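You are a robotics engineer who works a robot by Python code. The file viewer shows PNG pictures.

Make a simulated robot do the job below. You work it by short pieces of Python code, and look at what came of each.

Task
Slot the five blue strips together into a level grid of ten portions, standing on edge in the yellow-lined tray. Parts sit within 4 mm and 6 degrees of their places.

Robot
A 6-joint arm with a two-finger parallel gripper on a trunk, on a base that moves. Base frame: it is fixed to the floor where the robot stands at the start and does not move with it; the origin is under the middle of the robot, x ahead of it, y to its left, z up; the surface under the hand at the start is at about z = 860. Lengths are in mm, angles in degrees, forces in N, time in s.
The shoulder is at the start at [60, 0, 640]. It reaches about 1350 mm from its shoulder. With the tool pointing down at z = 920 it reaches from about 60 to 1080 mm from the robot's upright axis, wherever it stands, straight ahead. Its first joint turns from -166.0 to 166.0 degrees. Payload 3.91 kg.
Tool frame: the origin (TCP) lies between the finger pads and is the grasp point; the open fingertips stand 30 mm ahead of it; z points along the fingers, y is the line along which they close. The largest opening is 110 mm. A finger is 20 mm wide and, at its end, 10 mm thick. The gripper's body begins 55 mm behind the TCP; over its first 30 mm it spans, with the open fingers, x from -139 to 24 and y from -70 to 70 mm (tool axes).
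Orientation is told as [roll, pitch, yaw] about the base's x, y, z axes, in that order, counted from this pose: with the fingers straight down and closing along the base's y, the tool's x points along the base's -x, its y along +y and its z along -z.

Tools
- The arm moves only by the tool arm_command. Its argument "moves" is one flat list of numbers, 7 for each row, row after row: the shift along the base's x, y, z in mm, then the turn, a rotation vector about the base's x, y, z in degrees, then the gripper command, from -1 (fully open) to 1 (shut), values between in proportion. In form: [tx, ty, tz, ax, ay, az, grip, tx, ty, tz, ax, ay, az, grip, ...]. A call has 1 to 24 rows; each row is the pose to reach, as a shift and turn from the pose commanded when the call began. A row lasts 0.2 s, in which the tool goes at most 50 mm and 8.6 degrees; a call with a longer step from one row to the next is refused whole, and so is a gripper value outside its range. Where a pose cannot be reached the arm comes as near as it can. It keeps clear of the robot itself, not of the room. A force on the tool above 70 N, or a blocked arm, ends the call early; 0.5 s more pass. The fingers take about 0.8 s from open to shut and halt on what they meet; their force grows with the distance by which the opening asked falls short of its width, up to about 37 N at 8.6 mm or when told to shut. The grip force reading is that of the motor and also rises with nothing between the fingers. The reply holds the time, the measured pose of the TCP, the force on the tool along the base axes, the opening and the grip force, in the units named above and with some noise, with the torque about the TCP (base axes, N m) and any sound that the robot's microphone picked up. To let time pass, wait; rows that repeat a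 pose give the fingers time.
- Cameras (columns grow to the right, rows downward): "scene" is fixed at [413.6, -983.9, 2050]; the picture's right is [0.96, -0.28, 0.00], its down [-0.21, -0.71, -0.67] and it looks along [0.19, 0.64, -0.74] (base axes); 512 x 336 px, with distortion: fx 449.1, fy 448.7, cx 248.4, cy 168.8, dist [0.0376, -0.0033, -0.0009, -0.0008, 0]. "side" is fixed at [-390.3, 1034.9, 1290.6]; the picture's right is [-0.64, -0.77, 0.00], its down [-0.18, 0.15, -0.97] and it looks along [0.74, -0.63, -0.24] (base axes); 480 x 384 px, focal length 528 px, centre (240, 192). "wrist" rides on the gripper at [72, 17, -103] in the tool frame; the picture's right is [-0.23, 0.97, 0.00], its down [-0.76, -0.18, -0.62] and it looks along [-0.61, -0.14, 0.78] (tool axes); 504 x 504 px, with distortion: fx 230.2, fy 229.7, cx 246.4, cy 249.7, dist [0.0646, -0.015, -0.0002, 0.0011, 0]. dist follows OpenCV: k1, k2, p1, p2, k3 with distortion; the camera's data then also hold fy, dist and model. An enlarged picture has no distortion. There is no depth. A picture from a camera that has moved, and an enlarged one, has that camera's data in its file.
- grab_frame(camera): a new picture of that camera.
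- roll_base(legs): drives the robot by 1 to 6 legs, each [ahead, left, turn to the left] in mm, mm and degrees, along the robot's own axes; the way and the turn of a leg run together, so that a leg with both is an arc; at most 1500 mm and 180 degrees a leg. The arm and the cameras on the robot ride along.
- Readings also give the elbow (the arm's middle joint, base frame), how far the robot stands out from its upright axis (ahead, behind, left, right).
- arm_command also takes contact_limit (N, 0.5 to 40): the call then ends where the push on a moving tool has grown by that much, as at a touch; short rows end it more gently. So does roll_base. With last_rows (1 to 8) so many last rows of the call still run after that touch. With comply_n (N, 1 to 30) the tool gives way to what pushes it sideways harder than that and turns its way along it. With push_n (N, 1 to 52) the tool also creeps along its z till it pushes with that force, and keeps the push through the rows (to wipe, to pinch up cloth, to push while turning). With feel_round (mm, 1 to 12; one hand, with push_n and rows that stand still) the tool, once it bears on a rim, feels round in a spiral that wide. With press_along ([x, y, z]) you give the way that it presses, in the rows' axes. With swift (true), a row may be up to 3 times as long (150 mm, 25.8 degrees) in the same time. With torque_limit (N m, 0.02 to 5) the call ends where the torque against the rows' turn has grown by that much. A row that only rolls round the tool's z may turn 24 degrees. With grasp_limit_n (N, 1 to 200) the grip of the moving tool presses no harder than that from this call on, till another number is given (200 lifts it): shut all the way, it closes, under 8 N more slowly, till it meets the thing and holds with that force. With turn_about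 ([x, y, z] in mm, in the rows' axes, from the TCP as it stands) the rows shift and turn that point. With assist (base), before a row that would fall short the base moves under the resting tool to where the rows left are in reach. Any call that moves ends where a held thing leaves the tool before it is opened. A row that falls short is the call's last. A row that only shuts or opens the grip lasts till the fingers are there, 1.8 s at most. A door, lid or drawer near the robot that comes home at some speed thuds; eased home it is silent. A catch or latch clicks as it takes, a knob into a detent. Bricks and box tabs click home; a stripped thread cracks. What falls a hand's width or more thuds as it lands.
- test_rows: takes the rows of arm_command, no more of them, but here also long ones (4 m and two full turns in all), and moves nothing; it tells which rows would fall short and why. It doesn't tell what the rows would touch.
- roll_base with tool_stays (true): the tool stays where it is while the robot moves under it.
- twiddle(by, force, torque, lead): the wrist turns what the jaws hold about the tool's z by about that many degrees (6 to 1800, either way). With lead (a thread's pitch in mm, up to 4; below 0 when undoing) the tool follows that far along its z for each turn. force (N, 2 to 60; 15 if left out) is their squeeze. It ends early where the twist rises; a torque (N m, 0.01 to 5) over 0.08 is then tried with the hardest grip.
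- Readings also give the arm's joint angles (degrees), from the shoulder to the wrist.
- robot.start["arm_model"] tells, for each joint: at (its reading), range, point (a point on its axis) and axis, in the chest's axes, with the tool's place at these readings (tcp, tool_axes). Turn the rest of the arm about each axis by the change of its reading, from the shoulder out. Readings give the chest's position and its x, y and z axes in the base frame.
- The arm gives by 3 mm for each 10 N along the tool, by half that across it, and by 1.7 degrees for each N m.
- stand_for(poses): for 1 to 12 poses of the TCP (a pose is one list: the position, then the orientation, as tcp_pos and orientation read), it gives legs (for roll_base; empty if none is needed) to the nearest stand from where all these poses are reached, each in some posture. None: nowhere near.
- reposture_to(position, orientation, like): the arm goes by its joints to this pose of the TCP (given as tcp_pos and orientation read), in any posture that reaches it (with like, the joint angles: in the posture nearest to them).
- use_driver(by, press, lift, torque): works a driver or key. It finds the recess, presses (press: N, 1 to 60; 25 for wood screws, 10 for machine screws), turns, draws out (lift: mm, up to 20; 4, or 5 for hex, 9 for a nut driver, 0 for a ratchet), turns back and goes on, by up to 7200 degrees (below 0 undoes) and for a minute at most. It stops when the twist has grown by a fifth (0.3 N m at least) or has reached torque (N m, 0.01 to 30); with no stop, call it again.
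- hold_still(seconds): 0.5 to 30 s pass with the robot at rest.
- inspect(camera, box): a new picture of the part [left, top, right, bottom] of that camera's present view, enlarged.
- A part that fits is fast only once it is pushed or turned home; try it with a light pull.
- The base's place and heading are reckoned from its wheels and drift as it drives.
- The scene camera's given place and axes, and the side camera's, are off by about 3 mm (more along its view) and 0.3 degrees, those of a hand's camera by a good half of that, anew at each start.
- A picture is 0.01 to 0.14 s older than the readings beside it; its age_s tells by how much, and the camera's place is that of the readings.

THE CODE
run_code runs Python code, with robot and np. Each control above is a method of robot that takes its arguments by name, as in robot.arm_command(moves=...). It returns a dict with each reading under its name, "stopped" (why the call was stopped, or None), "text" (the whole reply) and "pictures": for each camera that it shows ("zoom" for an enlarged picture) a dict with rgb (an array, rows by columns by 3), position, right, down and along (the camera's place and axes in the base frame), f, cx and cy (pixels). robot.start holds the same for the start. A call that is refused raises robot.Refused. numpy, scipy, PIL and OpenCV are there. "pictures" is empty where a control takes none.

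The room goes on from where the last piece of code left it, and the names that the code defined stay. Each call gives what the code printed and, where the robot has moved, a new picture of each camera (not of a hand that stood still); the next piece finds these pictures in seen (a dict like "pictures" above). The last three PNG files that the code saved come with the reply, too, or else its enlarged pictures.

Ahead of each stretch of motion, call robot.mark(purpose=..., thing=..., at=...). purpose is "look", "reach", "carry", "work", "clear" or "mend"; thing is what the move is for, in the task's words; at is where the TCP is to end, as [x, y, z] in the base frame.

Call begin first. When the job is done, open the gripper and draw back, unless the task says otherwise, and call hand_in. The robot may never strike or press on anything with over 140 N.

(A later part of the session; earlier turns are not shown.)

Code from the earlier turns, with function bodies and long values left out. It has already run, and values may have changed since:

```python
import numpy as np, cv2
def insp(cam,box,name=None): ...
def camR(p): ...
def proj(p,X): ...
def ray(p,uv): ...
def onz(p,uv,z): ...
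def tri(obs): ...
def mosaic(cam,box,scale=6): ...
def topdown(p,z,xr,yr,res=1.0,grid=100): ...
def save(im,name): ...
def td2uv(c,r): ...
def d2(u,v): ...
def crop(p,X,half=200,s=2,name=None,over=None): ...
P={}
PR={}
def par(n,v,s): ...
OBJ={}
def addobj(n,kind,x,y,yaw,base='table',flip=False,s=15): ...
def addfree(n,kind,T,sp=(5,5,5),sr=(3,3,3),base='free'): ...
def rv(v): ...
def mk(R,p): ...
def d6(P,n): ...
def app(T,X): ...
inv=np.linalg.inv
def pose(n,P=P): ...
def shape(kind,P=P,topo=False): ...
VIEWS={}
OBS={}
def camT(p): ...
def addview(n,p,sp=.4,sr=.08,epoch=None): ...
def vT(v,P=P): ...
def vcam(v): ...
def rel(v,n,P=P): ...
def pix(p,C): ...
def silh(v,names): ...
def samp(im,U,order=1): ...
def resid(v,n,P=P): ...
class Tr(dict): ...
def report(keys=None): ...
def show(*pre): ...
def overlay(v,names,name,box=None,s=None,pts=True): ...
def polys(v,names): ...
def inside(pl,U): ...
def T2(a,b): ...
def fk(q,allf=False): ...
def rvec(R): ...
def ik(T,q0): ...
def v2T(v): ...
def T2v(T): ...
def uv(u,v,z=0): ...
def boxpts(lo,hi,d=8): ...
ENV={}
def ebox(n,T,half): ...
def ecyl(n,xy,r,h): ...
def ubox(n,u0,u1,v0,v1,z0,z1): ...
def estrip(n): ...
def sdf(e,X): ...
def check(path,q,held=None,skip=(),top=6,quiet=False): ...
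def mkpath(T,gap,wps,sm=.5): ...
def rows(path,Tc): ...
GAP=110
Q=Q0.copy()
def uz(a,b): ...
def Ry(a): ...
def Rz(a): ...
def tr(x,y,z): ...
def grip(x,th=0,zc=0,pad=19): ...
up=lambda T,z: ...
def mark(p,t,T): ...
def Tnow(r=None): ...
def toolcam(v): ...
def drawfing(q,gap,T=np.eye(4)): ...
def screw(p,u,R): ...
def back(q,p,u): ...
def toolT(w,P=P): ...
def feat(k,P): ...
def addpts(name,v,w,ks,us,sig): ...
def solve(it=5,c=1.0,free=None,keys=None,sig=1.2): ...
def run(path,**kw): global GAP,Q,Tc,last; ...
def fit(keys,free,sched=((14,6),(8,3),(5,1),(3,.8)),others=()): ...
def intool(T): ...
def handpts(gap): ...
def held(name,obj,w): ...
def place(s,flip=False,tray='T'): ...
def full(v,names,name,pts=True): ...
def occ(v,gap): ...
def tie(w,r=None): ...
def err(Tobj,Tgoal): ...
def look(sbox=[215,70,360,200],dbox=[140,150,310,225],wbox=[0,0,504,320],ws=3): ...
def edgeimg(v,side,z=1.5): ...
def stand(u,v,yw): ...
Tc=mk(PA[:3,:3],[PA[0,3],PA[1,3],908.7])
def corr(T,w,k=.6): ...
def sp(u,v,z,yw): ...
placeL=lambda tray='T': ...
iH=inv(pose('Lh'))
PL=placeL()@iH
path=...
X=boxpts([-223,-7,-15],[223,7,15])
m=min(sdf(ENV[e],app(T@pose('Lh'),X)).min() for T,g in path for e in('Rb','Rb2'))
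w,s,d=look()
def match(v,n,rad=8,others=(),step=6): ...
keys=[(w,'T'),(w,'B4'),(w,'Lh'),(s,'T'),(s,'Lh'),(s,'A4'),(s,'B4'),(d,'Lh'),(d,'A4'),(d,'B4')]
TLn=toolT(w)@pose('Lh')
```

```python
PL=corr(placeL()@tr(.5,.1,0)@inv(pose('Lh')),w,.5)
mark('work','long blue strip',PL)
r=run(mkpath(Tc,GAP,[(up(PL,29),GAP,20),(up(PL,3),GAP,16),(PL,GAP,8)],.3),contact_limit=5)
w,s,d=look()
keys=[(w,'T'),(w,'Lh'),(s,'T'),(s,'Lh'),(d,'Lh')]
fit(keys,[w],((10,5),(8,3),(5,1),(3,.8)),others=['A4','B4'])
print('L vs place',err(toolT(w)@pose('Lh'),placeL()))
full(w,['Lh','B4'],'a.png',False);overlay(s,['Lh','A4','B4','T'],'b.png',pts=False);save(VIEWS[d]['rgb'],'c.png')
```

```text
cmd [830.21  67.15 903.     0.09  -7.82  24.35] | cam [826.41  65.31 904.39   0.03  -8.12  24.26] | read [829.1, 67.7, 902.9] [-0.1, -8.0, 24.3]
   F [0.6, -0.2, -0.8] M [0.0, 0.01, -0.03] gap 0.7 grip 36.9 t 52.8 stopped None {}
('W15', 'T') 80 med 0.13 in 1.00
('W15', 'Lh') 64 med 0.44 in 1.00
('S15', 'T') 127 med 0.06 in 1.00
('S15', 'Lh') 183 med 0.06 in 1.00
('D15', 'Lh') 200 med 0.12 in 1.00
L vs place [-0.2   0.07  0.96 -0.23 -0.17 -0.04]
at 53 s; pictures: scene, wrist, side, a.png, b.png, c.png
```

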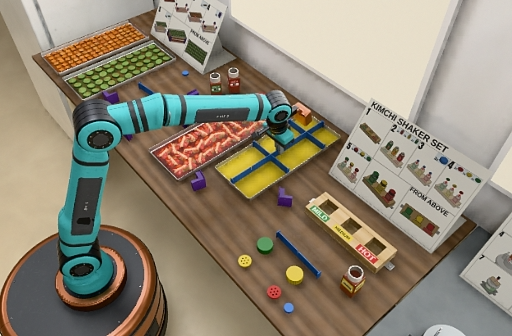

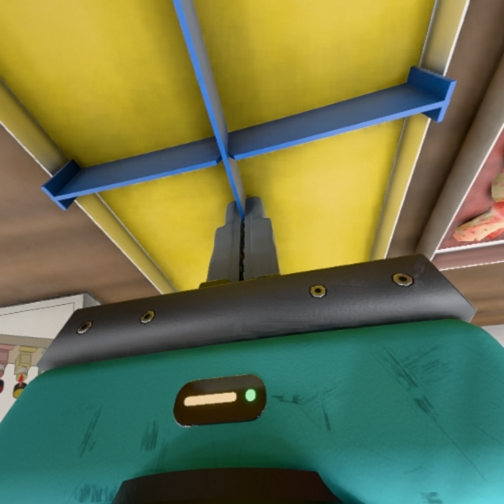

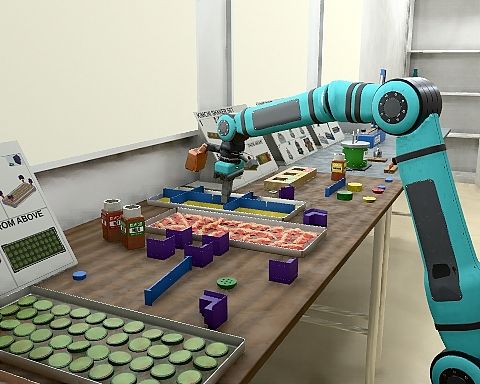

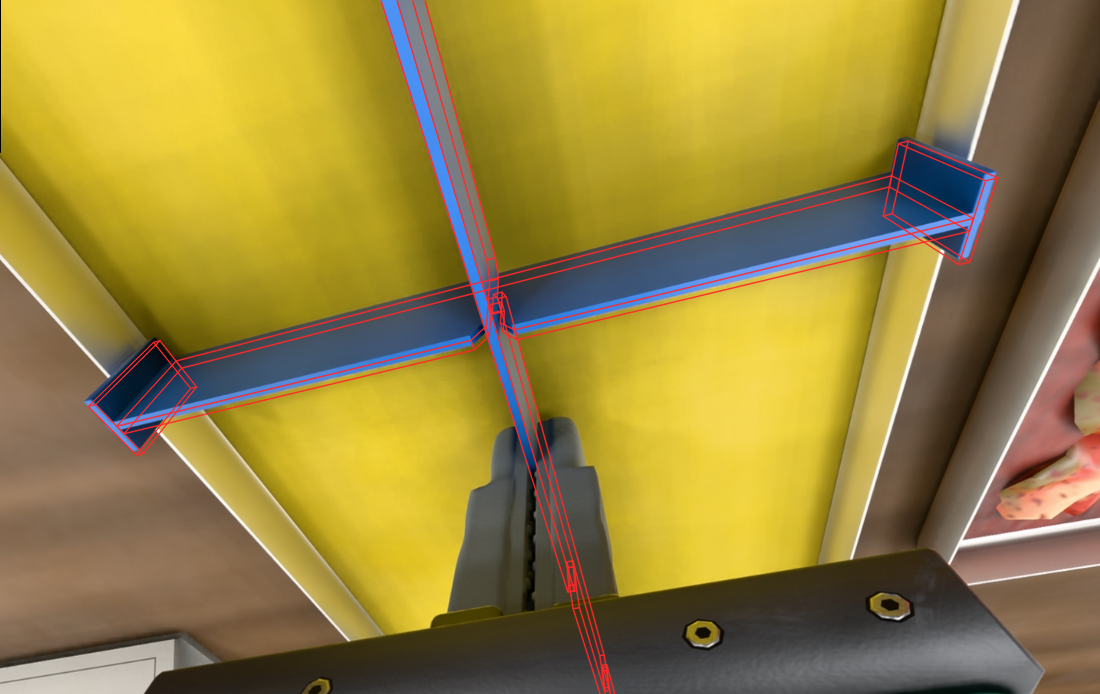

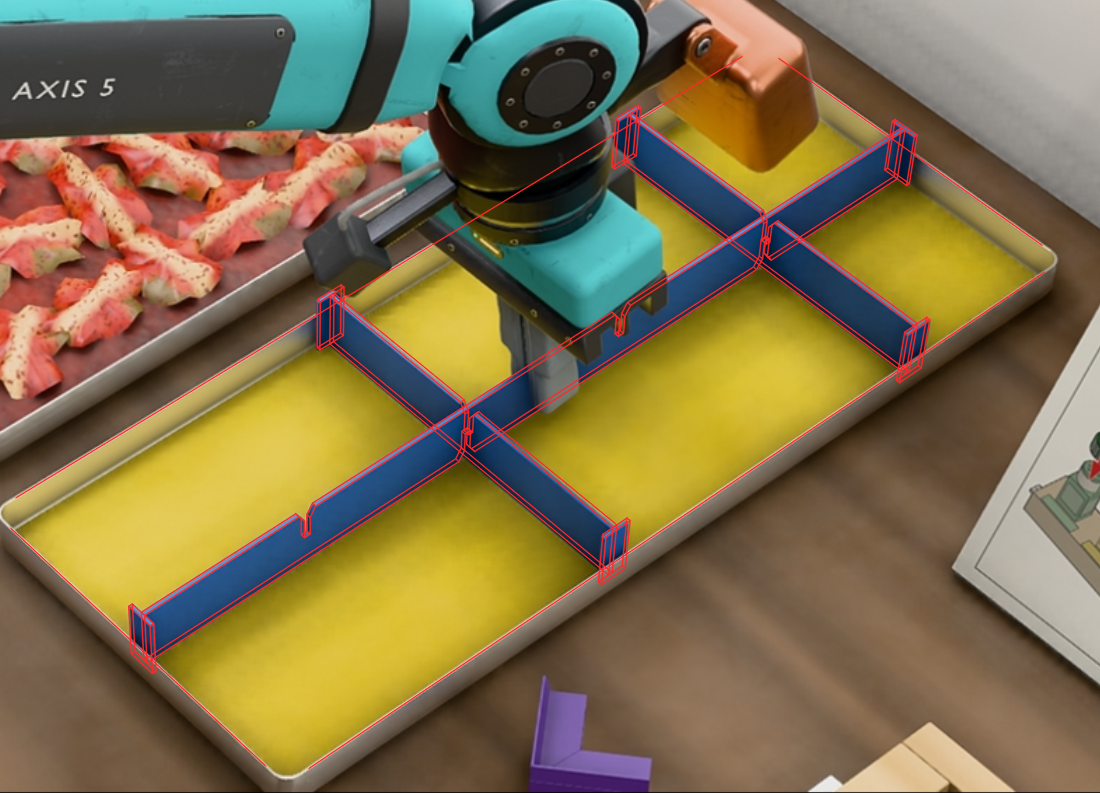

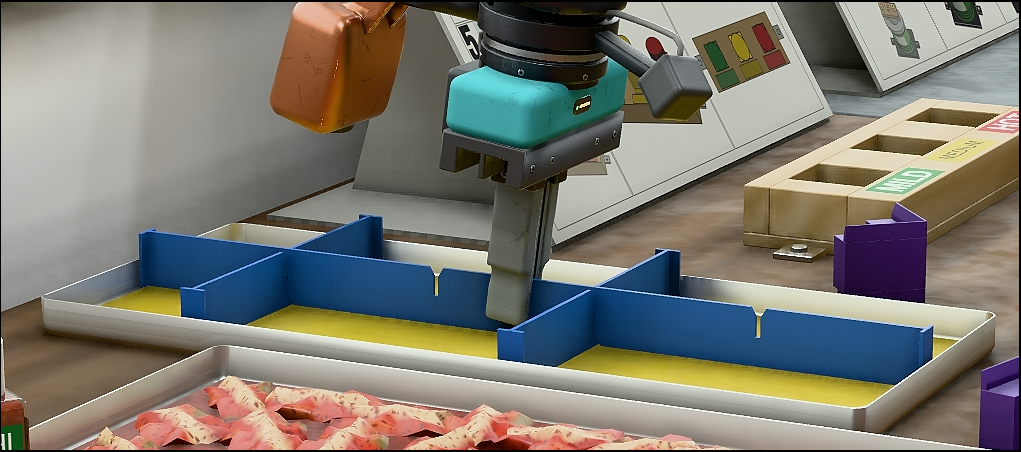

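```python
T=up(Tc,-1.5)
mark('work','long blue strip',T)
r=run([(up(Tc,-.8),GAP),(T,GAP)])
addobj('L4','l',*placeL()[:2,3],P['T.a'],base='tray');estrip('L4')
G1=grip(-45,45,4);G2=grip(-27,170,-4)
TS=stand(520,-450,-85)
GE=pose('E')@G1
def lerp(A,B,s): return mk(rv(s*rvec(B[:3,:3]@A[:3,:3].T))@A[:3,:3],A[:3,3]*(1-s)+B[:3,3]*s)
pE=mkpath(Tc,24,[(up(Tc,55),24,130),(up(lerp(Tc,GE,.5),115),24,220,40),(up(GE,75),24,220,40),(up(GE,36),24,110)],.6)
q=check(pE,Q,skip=['sL']);print(robot.test_rows(moves=rows(pE[:24],Tc))['text'])
def upend(T0,TS,Hh,lift=30):
    """strip poses from lying at T0 to standing over TS, steered by the far end"""
    e=tr(P['Ls']/2,0,0);a,b=T0@e,TS@e
    return [up(lerp(a,b,s),z)@inv(e)@inv(Hh) for s,z in[(0,lift),(.25,lift+10),(.5,lift+12),(.75,lift+8),(1,lift-5),(1,8)]]
wp=upend(pose('E'),TS,inv(G1))
pU=mkpath(GE,.6,[(T,.6,130,35) for T in wp[:-1]]+[(wp[-1],.6,50)],.5)
q=check(pU,q,('s',inv(G1)),skip=['sE'])
ebox('sE',TS,[P['Ls']/2,1,15]);ebox('fl',TS@tr(-P['Ls']/2+1,0,0),[1,7,15])
def swing(TS): return [TS@grip(x,th,z) for x,th,z in[(-47,70,3),(-47,95,0),(-44,120,-2),(-37,145,-3)]]+[TS@G2]
pS=mkpath(TS@G1,36,[(T,36,100,30) for T in swing(TS)],.5)
q=check(pS,q,top=8)
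ENV.pop('fl');estrip('E')
PE=place(45,True)@G2;print(T2v(PE))
T2_=TS@G2
pP=mkpath(T2_,.6,[(up(T2_,35),.6,110),(up(lerp(T2_,PE,.5),100),.6,200,38),(up(PE,75),.6,200,38),(up(PE,35),.6,100)],.5)
q=check(pP,q,('s',inv(G2)),skip=['sE'],top=8);check([(PE,26)],q);check([(place(-135,True)@G2,26)],q);
```

```text
cmd [830.21  67.15 901.5    0.09  -7.82  24.35] | cam [828.44  67.75 901.92   0.06  -7.81  24.26] | read [828.8, 68.9, 901.3] [-0.1, -7.9, 24.3]
   F [-0.3, -1.6, 2.5] M [-0.09, 0.28, -0.01] gap 0.7 grip 37.2 t 53.5 stopped None {}
rows 20 ikerr 0.0 qmin [ -4.   4.  86. -48.  50. -21.] qmax [ 15.  16. 105.   3.  71.  79.] dq [2. 2. 2. 5. 3. 9.]
   fing-sE 13.6@19, fing-table 14.4@0, fing-sB 33.4@0, fing-gcap 33.7@19, cam-p8 44.1@19, fing-p8 49.2@12
every row is in reach
rows 19 ikerr 0.0 qmin [ 15.   5.  84. -50.  47.  55.] qmax [ 30.  12. 107.  37. 107.  82.] dq [2. 1. 3. 8. 5. 6.]
   held-table 5.0@0, fing-table 9.1@0, held-gcap 17.5@10, held-ycap 21.0@1, fing-gcap 21.7@0, cam-p8 34.6@0
rows 24 ikerr 0.0 qmin [ -3.  -0.  89. -82.  74.  56.] qmax [ 30.  11. 115.  36. 105. 117.] dq [2. 1. 2. 6. 3. 4.]
   fing-fl 11.0@10, fing-sE 17.0@23, cam-sL 23.5@23, body-sE 26.3@12, body-fl 26.3@12, cam-t3 27.7@23, cam-table 37.6@23, cam-t1 53.7@23
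[885.36  58.8  901.35   0.    10.   -65.7 ]
rows 19 ikerr 0.0 qmin [ -5.   2.  69. -82.  80.  67.] qmax [ -2.  25. 115.   9.  90. 117.] dq [1. 2. 4. 7. 2. 5.]
   held-table 3.9@0, held-sL 5.0@18, fing-sL 20.6@18, held-t2 21.0@18, held-t1 21.7@18, cam-sL 25.9@0, orange-Rb 29.1@18, cam-t3 30.8@0
rows 1 ikerr 0.0 qmin [-2. 25. 75.  9. 84. 66.] qmax [-2. 25. 75.  9. 84. 66.] dq 
   fing-table 10.1@0, orange-Rb 12.9@0, fing-sL 14.2@0, orange-Rb2 57.1@0, fing-t1 58.8@0, fing-sA 59.8@0
rows 1 ikerr 0.0 qmin [ 4.  9. 98.  9. 78. 59.] qmax [ 4.  9. 98.  9. 78. 59.] dq 
   fing-table 10.1@0, fing-sL 14.2@0, orange-p8 15.3@0, fing-t1 58.5@0, fing-sB 60.2@0, fing-t3 65.5@0
at 53 s; pictures: scene, wrist, side
```

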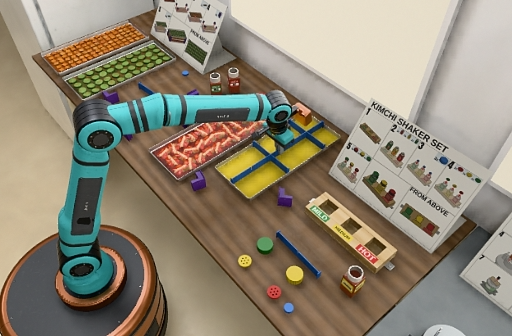

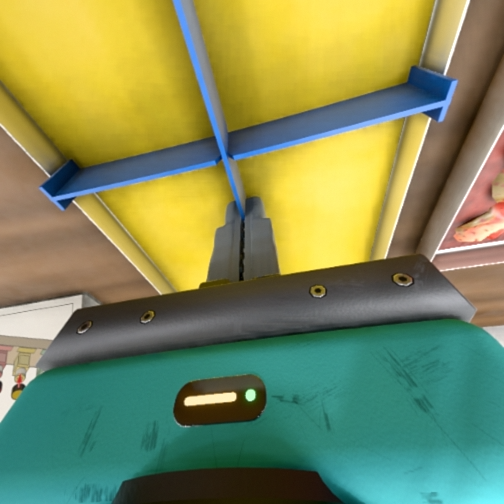

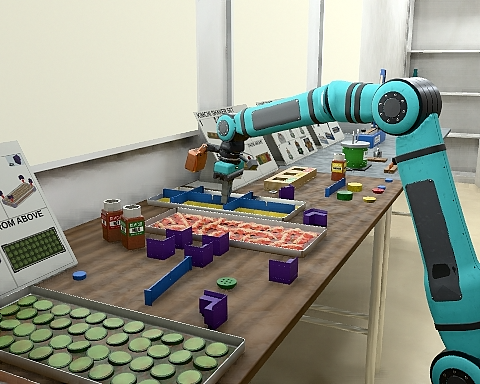

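```python
mark('clear','long blue strip',up(Tc,55))
r=run([(Tc,24)])
mark('reach','third short blue strip',GE)
r=run(pE)
w,s,d=look(sbox=[215,100,360,200],dbox=[140,160,310,225],wbox=[130,30,340,300],ws=4)
fit([(w,'E')],[w],((22,10),(14,6),(8,3),(5,1),(3,.8)))
def renew(old,new):
    OBJ[new]=dict(OBJ[old])
    for k,sg in(('x',5),('y',5),('a',3)): par(f'{new}.{k}',P[f'{old}.{k}'],sg)
renew('A4','A5');renew('B4','B5')
fit([(v,n) for v in(s,d) for n in('A5','B5','L4')]+[(s,'T')],['A5','B5','L4'],((6,2),(4,1),(3,.8)))
print('L',err(pose('L4'),placeL()),'A',err(pose('A5'),place(135)),'B',err(pose('B5'),place(-45)))
print('tool',T2v(toolT(w)),'grasp',T2v(GE))
overlay(w,['E'],'a.png');overlay(s,['A5','B5','L4','T'],'b.png')
```

```text
cmd [830.21  67.15 901.5    0.09  -7.82  24.35] | cam [829.24  66.93 900.62   0.05  -7.8   24.26] | read [830.6, 68.2, 900.7] [-0.1, -7.8, 24.3]
   F [0.5, -0.3, 0.4] M [-0.02, -0.03, -0.03] gap 23.7 grip 0.2 t 54.1 stopped None {'mean force': [-0.3, -0.1, 0.5]}
cmd [ 726.43 -293.81  928.17    0.    -45.    -67.75] | cam [ 726.63 -294.33  928.21   -0.09  -44.91  -67.47] | read [726.3, -294.2, 927.2] [-0.2, -44.8, -67.6]
   F [-0.2, -0.3, -0.3] M [-0.01, -0.01, -0.02] gap 23.7 grip 0.0 t 59.1 stopped None {}
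('W16', 'E') 210 med 0.17 in 0.98
('S16', 'A5') 90 med 0.04 in 0.99
('S16', 'B5') 92 med 0.08 in 0.99
('S16', 'L4') 135 med 0.12 in 0.98
('D16', 'A5') 36 med 0.14 in 1.00
('D16', 'B5') 36 med 0.10 in 1.00
('D16', 'L4') 206 med 0.11 in 1.00
('S16', 'T') 114 med 0.11 in 1.00
L [ 0.68  0.22  0.02  0.    0.   -0.02] A [-0.08  0.28  0.02  0.    0.    0.11] B [0.01 0.3  0.02 0.   0.   0.01]
tool [ 726.55 -294.69  927.04   -0.18  -45.09  -67.49] grasp [ 726.43 -293.81  892.17    0.    -45.    -67.75]
at 59 s; pictures: scene, wrist, side, a.png, b.png
```

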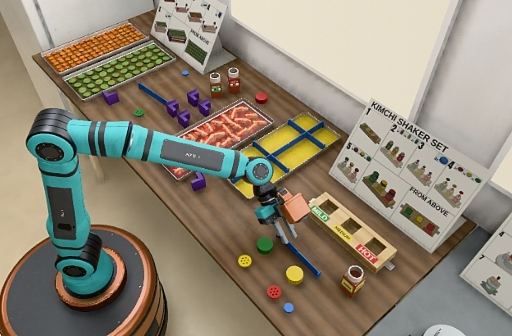

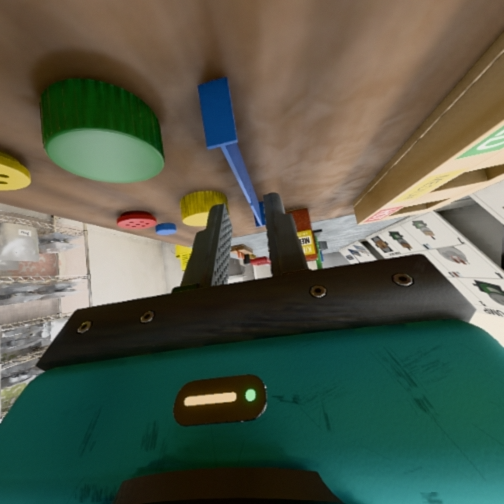

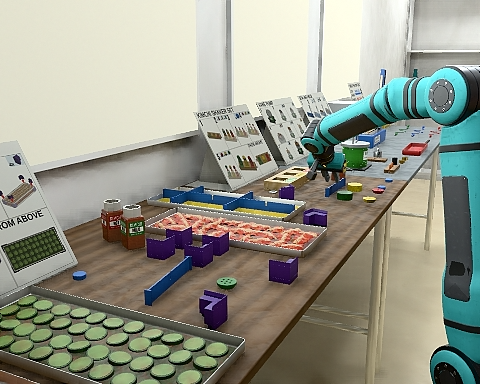

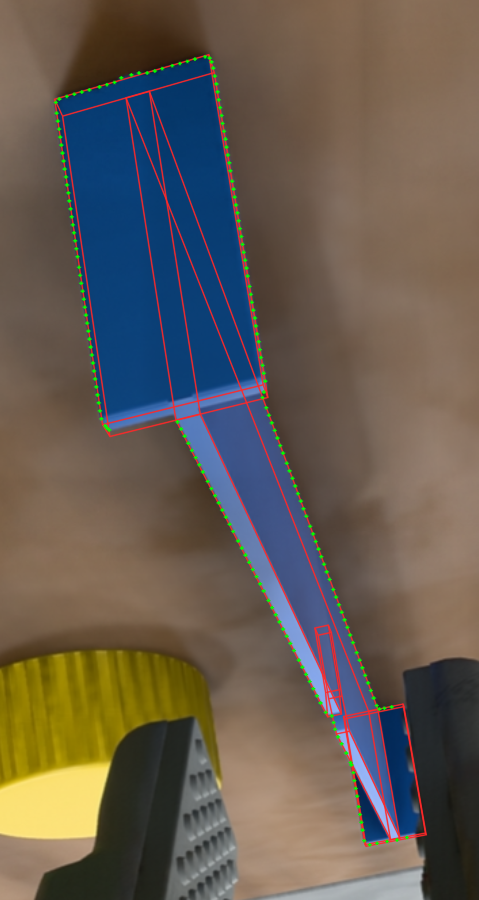

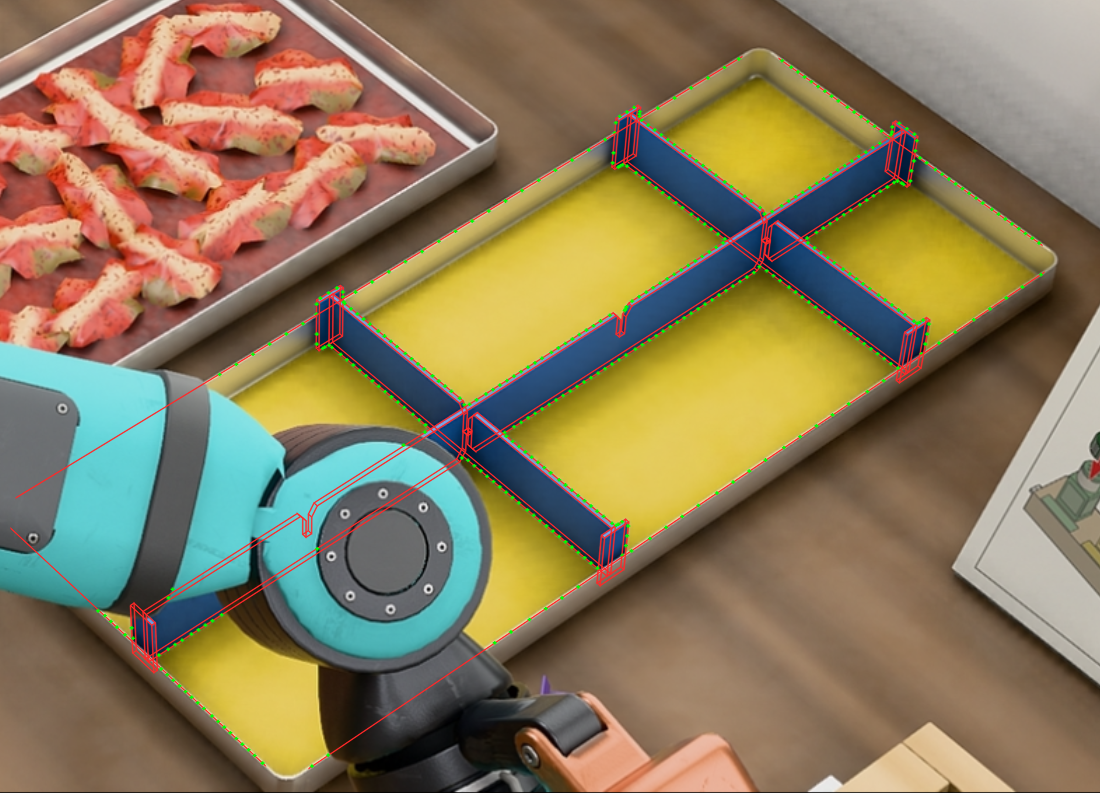

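```python
for n in('A5','B5','L4'): estrip(n)
GE=corr(pose('E')@G1,w)
mark('reach','third short blue strip',GE)
r=run(mkpath(Tc,24,[(GE,24,55)],.4))
if not r['stopped'] and np.linalg.norm(r['wrist_force'])<3:
    r=run([(Tc,.6)])
    w,s,d=look([260,220,345,280],[300,160,380,210],[130,60,340,300],4)
    held('Eh','E',w)
    for i in(0,2): PR[f'Eh.p{i}']=(0,1.5)
    fit([(w,'Eh'),(s,'Eh'),(d,'Eh')],['Eh',w],((22,10),(14,6),(8,3),(5,1),(3,.8)));print(intool(pose('Eh')),intool(inv(G1)));overlay(w,['Eh'],'a.png');overlay(s,['Eh'],'b.png');wE=w
    print(err(toolT(w)@pose('Eh'),pose('E')))
```

```text
cmd [ 726.32 -292.94  893.29    0.11  -44.95  -67.9 ] | cam [ 726.31 -292.23  894.63   -0.14  -44.96  -67.59] | read [726.2, -291.5, 893.6] [-0.4, -45.0, -67.5]
   F [-0.6, 0.6, -0.8] M [0.03, 0.0, 0.01] gap 23.7 grip 0.1 t 60.7 stopped None {}
cmd [ 726.32 -292.94  893.29    0.11  -44.95  -67.9 ] | cam [ 725.47 -292.85  893.12   -0.08  -45.1   -67.57] | read [726.4, -291.0, 893.1] [-0.4, -45.0, -67.5]
   F [0.6, -0.3, -0.3] M [-0.04, -0.04, -0.02] gap 0.9 grip 36.9 t 61.3 stopped None {'mean force': [0.03, -0.05, -0.26]}
('W17', 'Eh') 91 med 0.09 in 0.97
('S17', 'Eh') 94 med 0.05 in 1.00
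('D17', 'Eh') 53 med 0.15 in 1.00
[ 28.7    0.05 -54.44  -0.09  45.14  -0.22] [ 28.99   0.   -53.65   0.    45.     0.  ]
[-0.26  0.52  0.09 -0.02  0.04 -0.04]
at 61 s; pictures: scene, wrist, side, a.png, b.png
```

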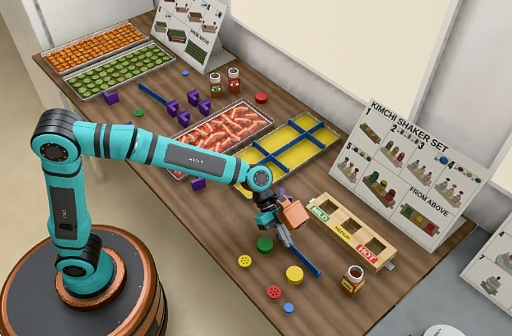

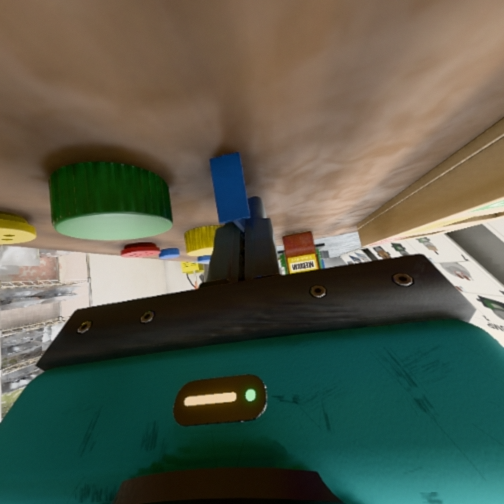

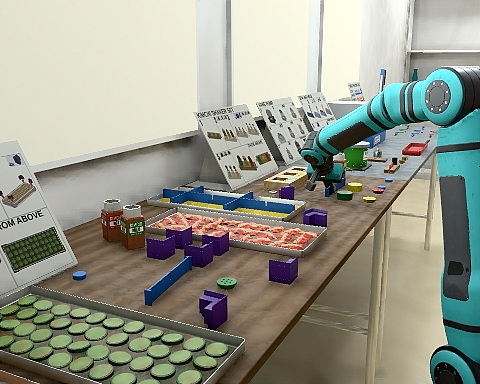

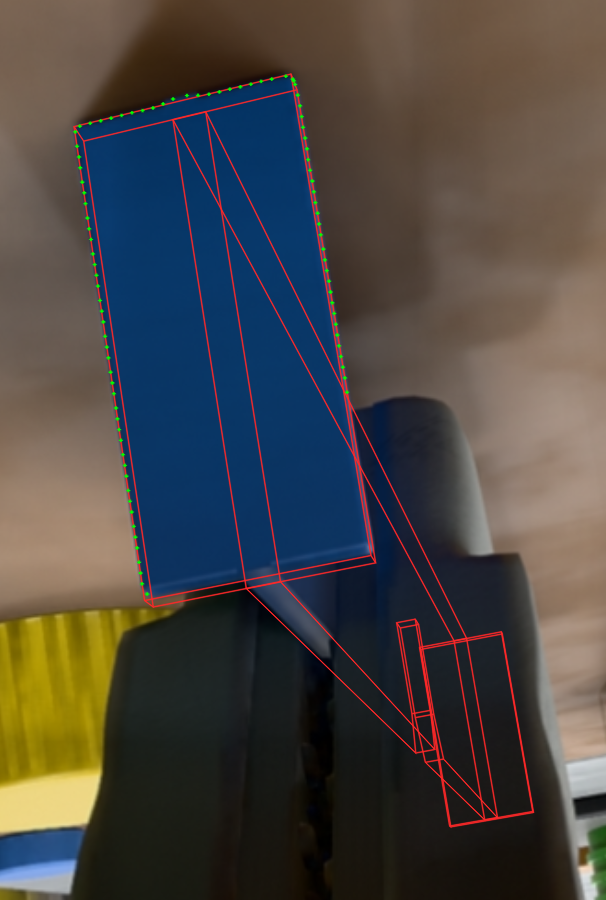

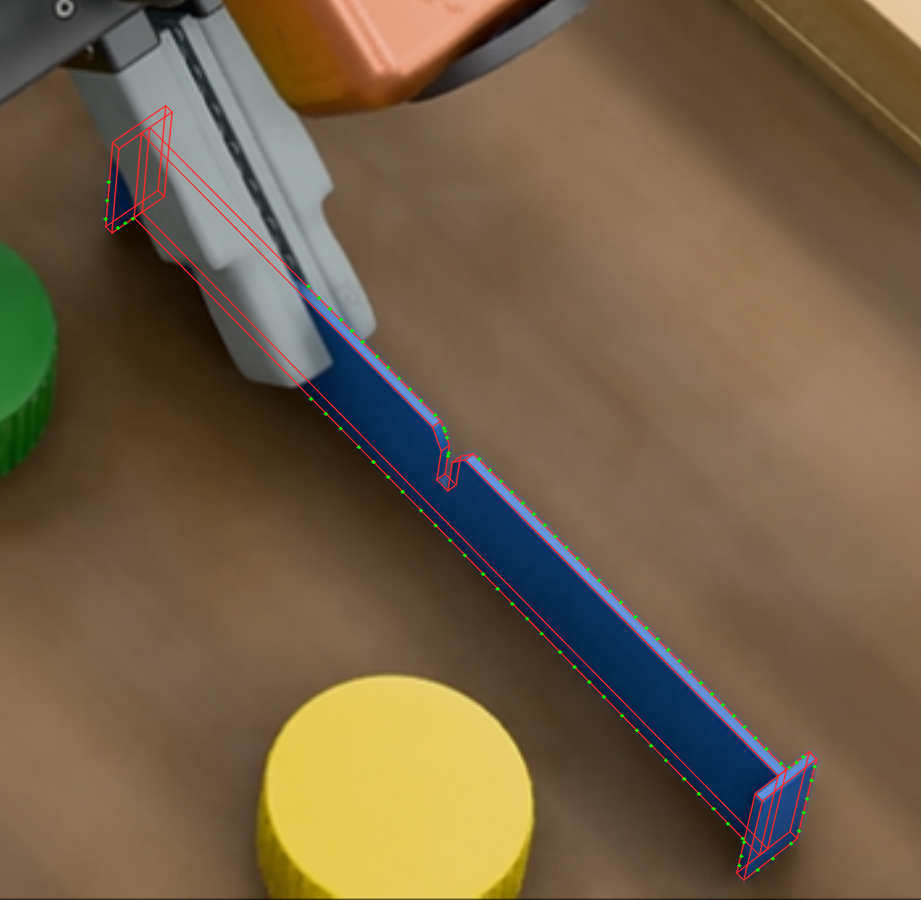

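```python
ENV.pop('sE')
TS=stand(520,-450,-85)
wp=upend(Tc@pose('Eh'),TS,pose('Eh'))
pU=mkpath(Tc,GAP,[(T,GAP,130,35) for T in wp[:-1]]+[(wp[-1],GAP,50)],.5)
check(pU,Q,('s',pose('Eh')));t=robot.test_rows(moves=rows(pU,Tc))['text'];print(t);assert t.startswith('every')
mark('carry','third short blue strip',TS@inv(pose('Eh')))
r=run(pU)
SB=[235,150,320,245];DB=[285,100,365,215]
w,s,d=look(SB,DB,[130,60,340,300],4)
fit([(w,'Eh'),(s,'Eh'),(d,'Eh')],[w],((14,6),(8,3),(5,1),(3,.8)))
def plumb(T): 
    R=rv([0,0,85])@T[:3,:3];return 'lean along web %.2f, sideways %.2f, low %.2f'%(np.degrees(-R[0,0]),np.degrees(-R[1,0]),app(T,shape('s'))[:,2].min()-P['zt'])
print(plumb(toolT(w)@pose('Eh')),err(toolT(w)@pose('Eh'),TS))
full(s,['Eh'],'a.png');full(d,['Eh'],'b.png')
```

```text
rows 19 ikerr 0.0 qmin [ 15.   5.  84. -50.  48.  55.] qmax [ 30.  12. 107.  37. 107.  82.] dq [2. 1. 3. 8. 5. 6.]
   held-table 5.0@0, fing-table 10.2@0, held-gcap 17.5@10, held-ycap 21.1@1, fing-gcap 22.1@0, cam-p8 34.4@0
every row is in reach
cmd [ 660.15 -215.3  1017.18    0.22   44.86  -84.78] | cam [ 660.52 -215.62 1018.72    0.34   44.84  -84.54] | read [660.1, -214.5, 1017.6] [0.2, 44.9, -84.7]
   F [-0.3, -0.6, -0.9] M [0.01, 0.01, -0.01] gap 0.9 grip 36.8 t 65.6 stopped None {}
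('W18', 'Eh') 91 med 0.67 in 0.82
('S18', 'Eh') 34 med 0.14 in 0.97
('D18', 'Eh') 108 med 0.11 in 0.97
lean along web -0.09, sideways -0.07, low 7.54 [-7.57 -0.18  0.01 -0.19 -0.09  0.07]
at 66 s; pictures: scene, wrist, side, a.png, b.png
```

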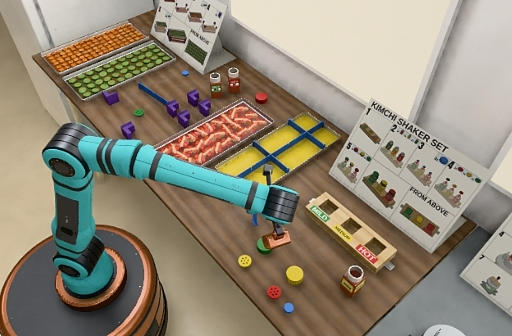

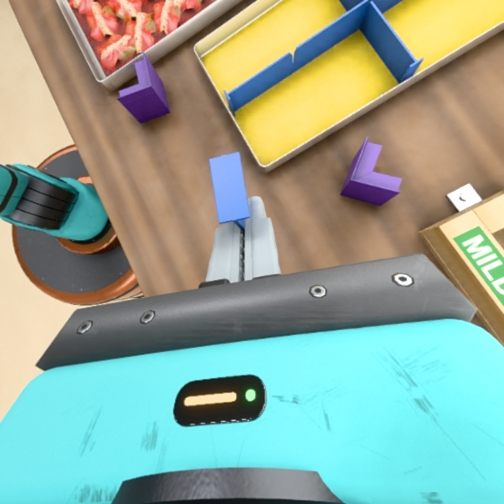

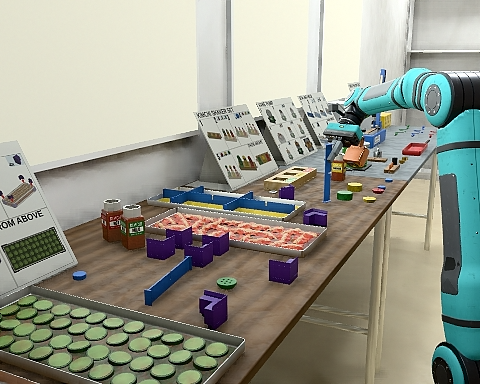

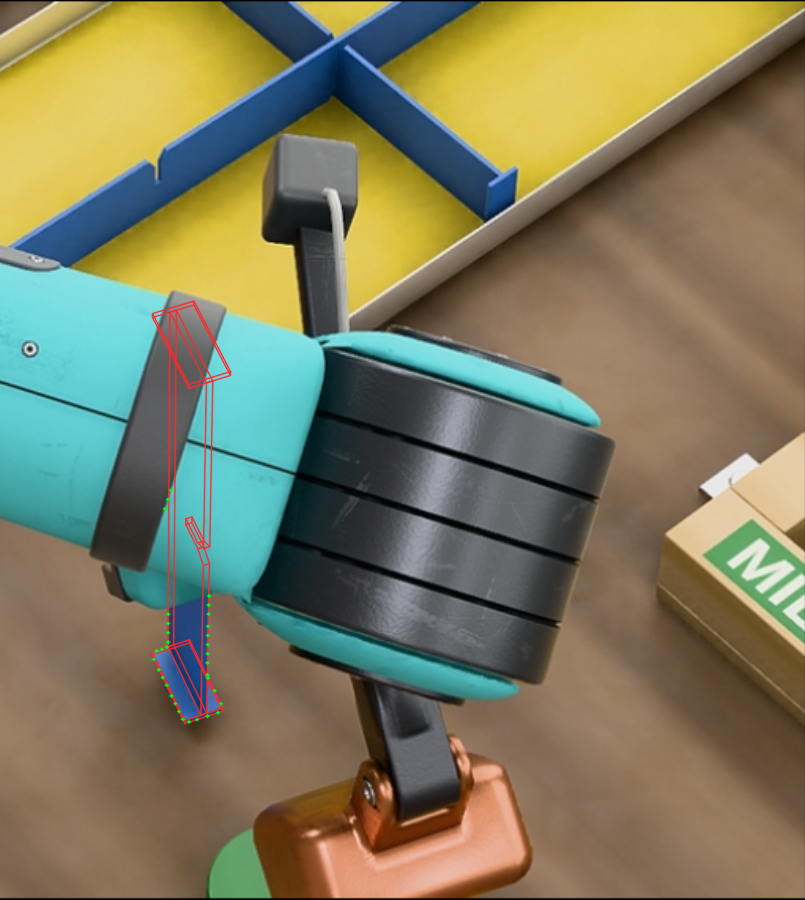

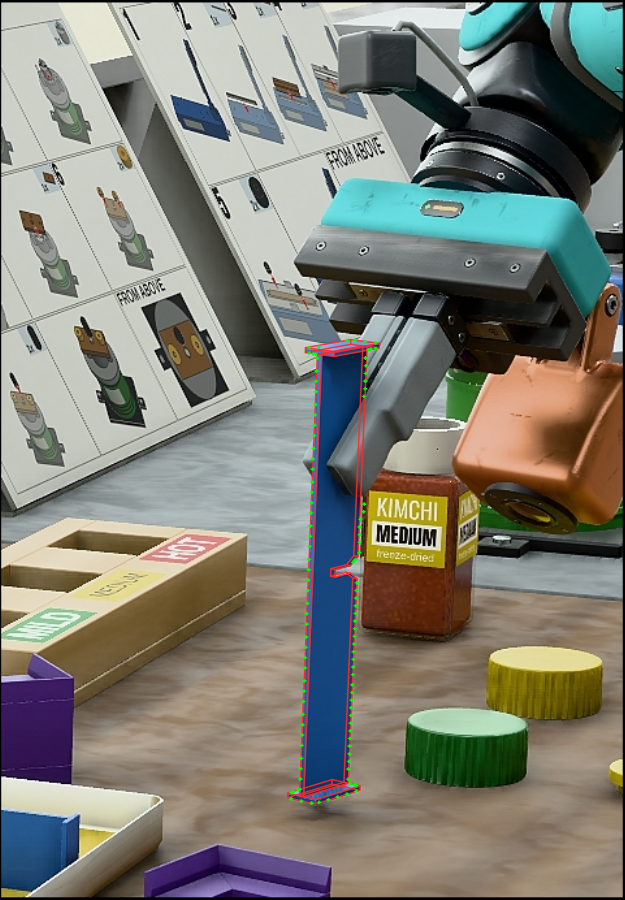

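```python
T=up(Tc,-8.2)
mark('carry','third short blue strip',T)
r=run(mkpath(Tc,GAP,[(up(T,2.5),GAP,16),(T,GAP,7)],.2),contact_limit=3)
OBS.pop((w,'Eh'))
w,s,d=look(SB,DB,[130,60,340,300],2)
fit([(s,'Eh'),(d,'Eh')],[w],((14,6),(8,3),(5,1),(3,.8)))
print(plumb(toolT(w)@pose('Eh')),err(toolT(w)@pose('Eh'),TS))
crop(vcam(d),app(TS,[80,0,0]),(90,70),5,'a.png');
```

```text
cmd [ 660.15 -215.3  1008.98    0.22   44.86  -84.78] | cam [ 659.27 -215.87 1011.05    0.16   44.82  -84.71] | read [660.4, -215.2, 1009.2] [0.1, 44.9, -84.6]
   F [-0.4, 0.6, 1.3] M [0.07, 0.03, 0.04] gap 0.9 grip 36.7 t 67.4 stopped stopped in row 5: the force on the tool changed by as much as was asked; the commanded pose now lies on the row's line, as far along as the tool got {'stopped in row 5': "the force on the tool changed by as much as was asked; the commanded pose now lies on the row's line, as far along as the tool got"}
time_s: 67.4
tcp_pos: [660.4, -215.2, 1009.2]
orientation: [0.1, 44.9, -84.6]
wrist_force: [-0.4, 0.6, 1.3]
torque: [0.07, 0.03, 0.04]
finger_gap: 0.9
grasp_force: 36.7
joint angles: [30.4, 11.2, 0.0, 89.3, 36.6, 105.9, 56.0]
elbow: [196.8, -82.2, 1212.0]
joints allow a turn about the tool's z of: [90.0, -210.0]
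robot x, y, heading: [-1.6, 2.1, -0.1]
stands out: [735.0, 305.0, 305.0, 434.0]
chest position: [62.7, -0.2, 640.3]
chest axes: [[1.0, 0.0, -0.0034], [0.0, 1.0, 0.0014], [0.0034, -0.0014, 1.0]]
stopped in row 5: the force on the tool changed by as much as was asked; the commanded pose now lies on the row's line, as far along as the tool got
('S19', 'Eh') 34 med 0.14 in 0.94
('D19', 'Eh') 117 med 0.14 in 0.99
lean along web -0.04, sideways -0.01, low 0.11 [-0.12 -0.27  0.33 -0.15 -0.04  0.01]
at 67 s; pictures: scene, wrist, side, a.png
```

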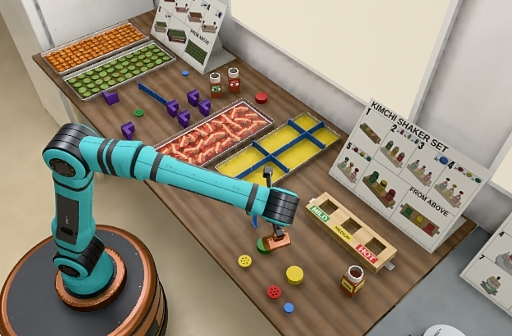

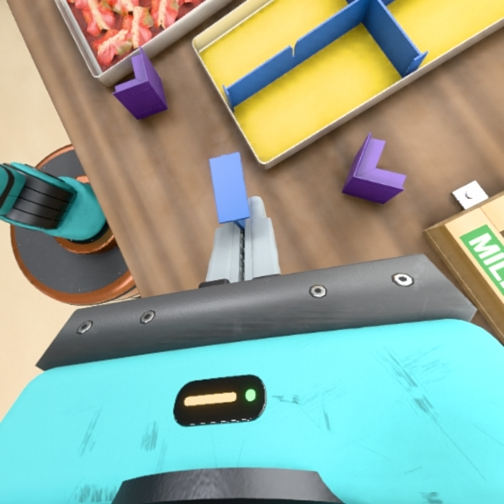

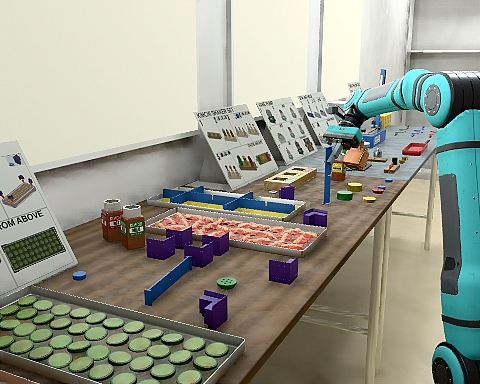

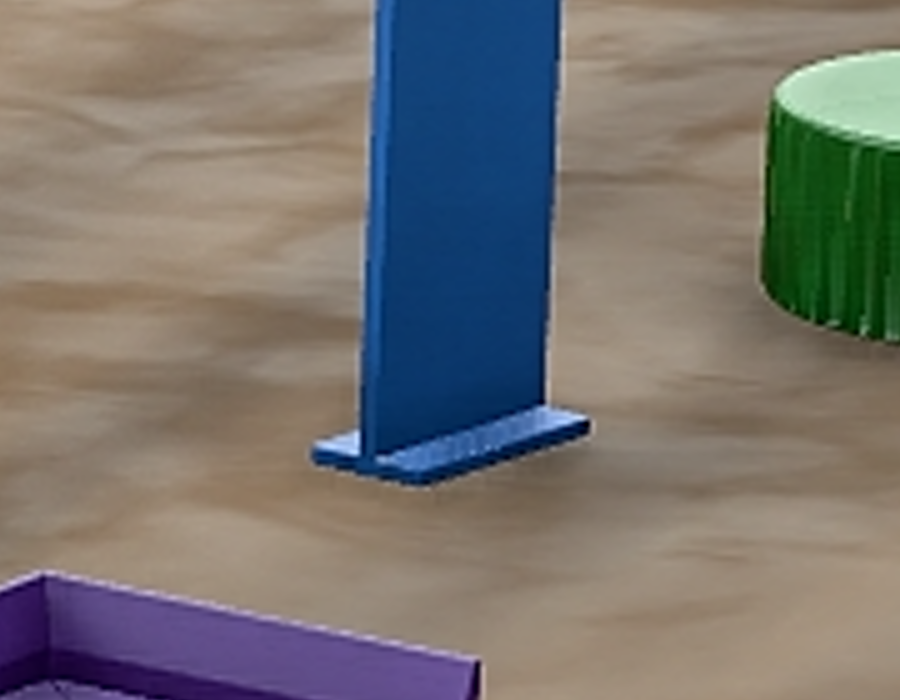

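```python
Tc=up(T,.3)
mark('clear','third short blue strip',Tc)
r=run([(Tc,14)])
addfree('Es','s',toolT(w)@pose('Eh'),(.3,4,4),(3,1,3))
w,s,d=look(SB,DB,[130,60,340,300],3)
fit([(s,'Es'),(d,'Es')],['Es'],((14,6),(8,3),(5,1),(3,.8)))
print(plumb(pose('Es')),err(pose('Es'),TS))
full(w,['Eh'],'a.png')
```

```text
cmd [ 660.15 -215.3  1009.28    0.22   44.86  -84.78] | cam [ 658.85 -215.86 1011.09    0.09   44.87  -84.77] | read [659.9, -215.3, 1009.2] [0.0, 45.1, -84.6]
   F [0.3, -0.5, 0.2] M [0.0, -0.02, 0.01] gap 14.0 grip 0.1 t 68.1 stopped None {'mean force': [0.47, 0.3, 0.5]}
('S20', 'Es') 33 med 0.09 in 0.94
('D20', 'Es') 121 med 0.09 in 0.99
lean along web -0.07, sideways -0.05, low 0.11 [-0.13 -0.32  0.28 -0.32 -0.07  0.05]
at 68 s; pictures: scene, wrist, side, a.png
```

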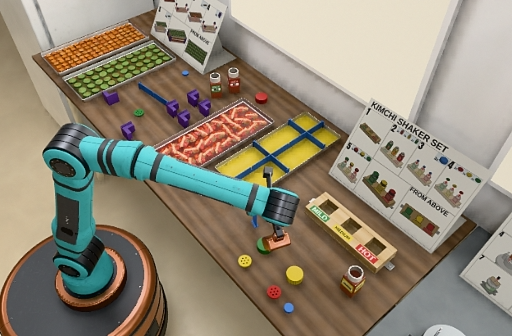

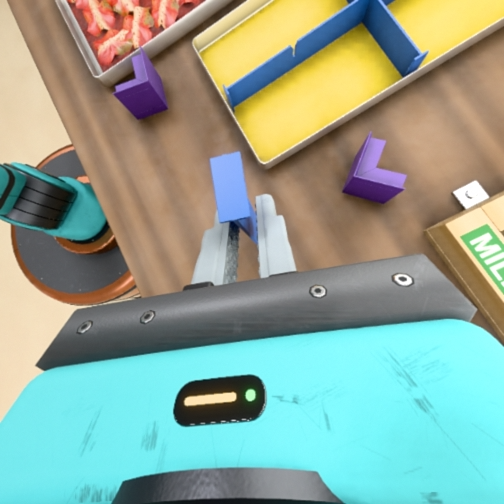

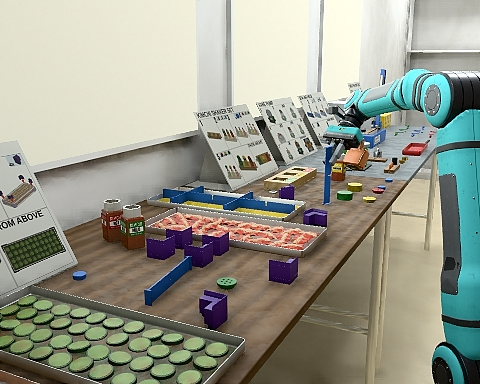

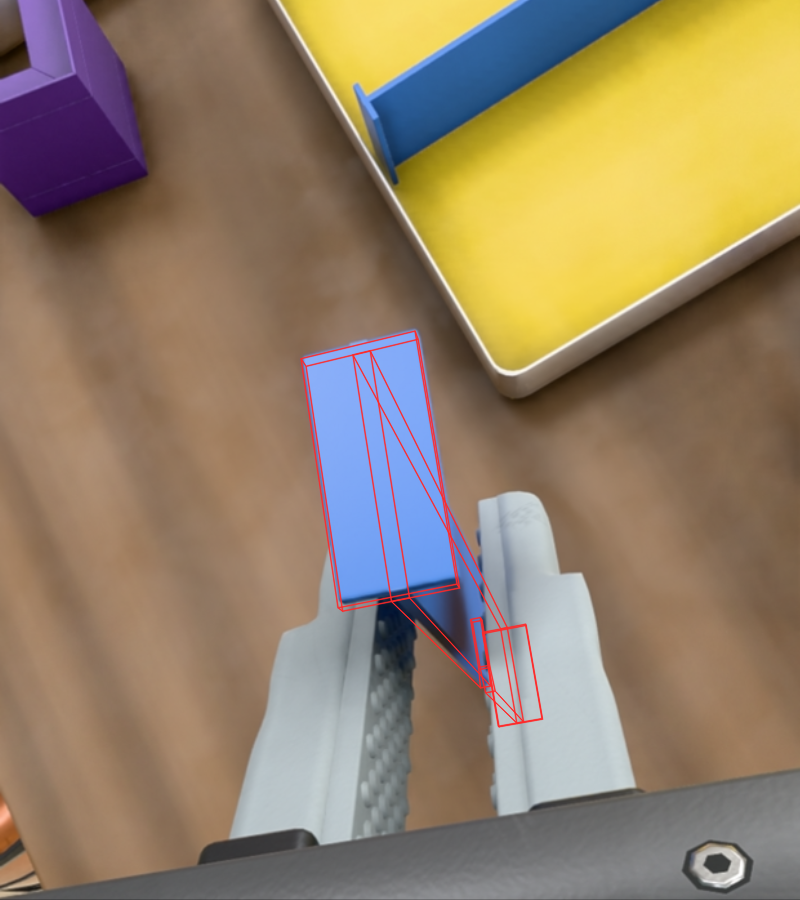

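```python
TE=pose('Es')
ebox('sE',TE,[P['Ls']/2,1,15]);ebox('fl',TE@tr(-P['Ls']/2+1,0,0),[1,7,15])
pS=mkpath(Tc,36,[(T,36,100,30) for T in swing(TE)],.5)
check(pS,Q,top=8);t=robot.test_rows(moves=rows(pS,Tc))['text'];print(t);assert t.startswith('every') and len(pS)<=24
mark('reach','third short blue strip',TE@G2)
r=run(pS)
w,s,d=look(SB,DB,[130,0,340,300],4)
fit([(s,'Es')],['Es'],((5,1),(3,.8)))
fit([(w,'Es')],[w],((22,10),(14,6),(8,3),(5,1),(3,.8)))
print(plumb(pose('Es')));print('strip in tool',err(inv(toolT(w))@pose('Es'),inv(G2)))
full(w,['Es'],'a.png');full(s,['Es'],'b.png')
```

```text
rows 24 ikerr 0.0 qmin [ -3.  -0.  89. -82.  74.  56.] qmax [ 30.  11. 115.  36. 105. 117.] dq [2. 1. 2. 7. 3. 4.]
   fing-fl 11.0@11, fing-sE 16.8@0, cam-sL 23.6@23, body-sE 26.3@12, body-fl 26.3@12, cam-t3 26.8@23, cam-table 37.5@23, cam-t1 53.9@23
every row is in reach
cmd [ 656.34 -174.95  980.75    0.32  -80.07  -84.99] | cam [ 654.42 -173.45  982.67    0.6   -80.09  -85.23] | read [655.6, -173.3, 983.5] [0.7, -80.1, -85.5]
   F [0.4, -1.5, -0.5] M [-0.01, 0.01, 0.03] gap 36.1 grip 0.0 t 73.7 stopped None {}
('S21', 'Es') 99 med 0.07 in 1.00
('W21', 'Es') 128 med 0.16 in 0.99
lean along web 0.03, sideways -0.01, low 0.11
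strip in tool [ 1.47 -0.43  1.56  0.21  0.12 -0.17]
at 74 s; pictures: scene, wrist, side, a.png, b.png
```

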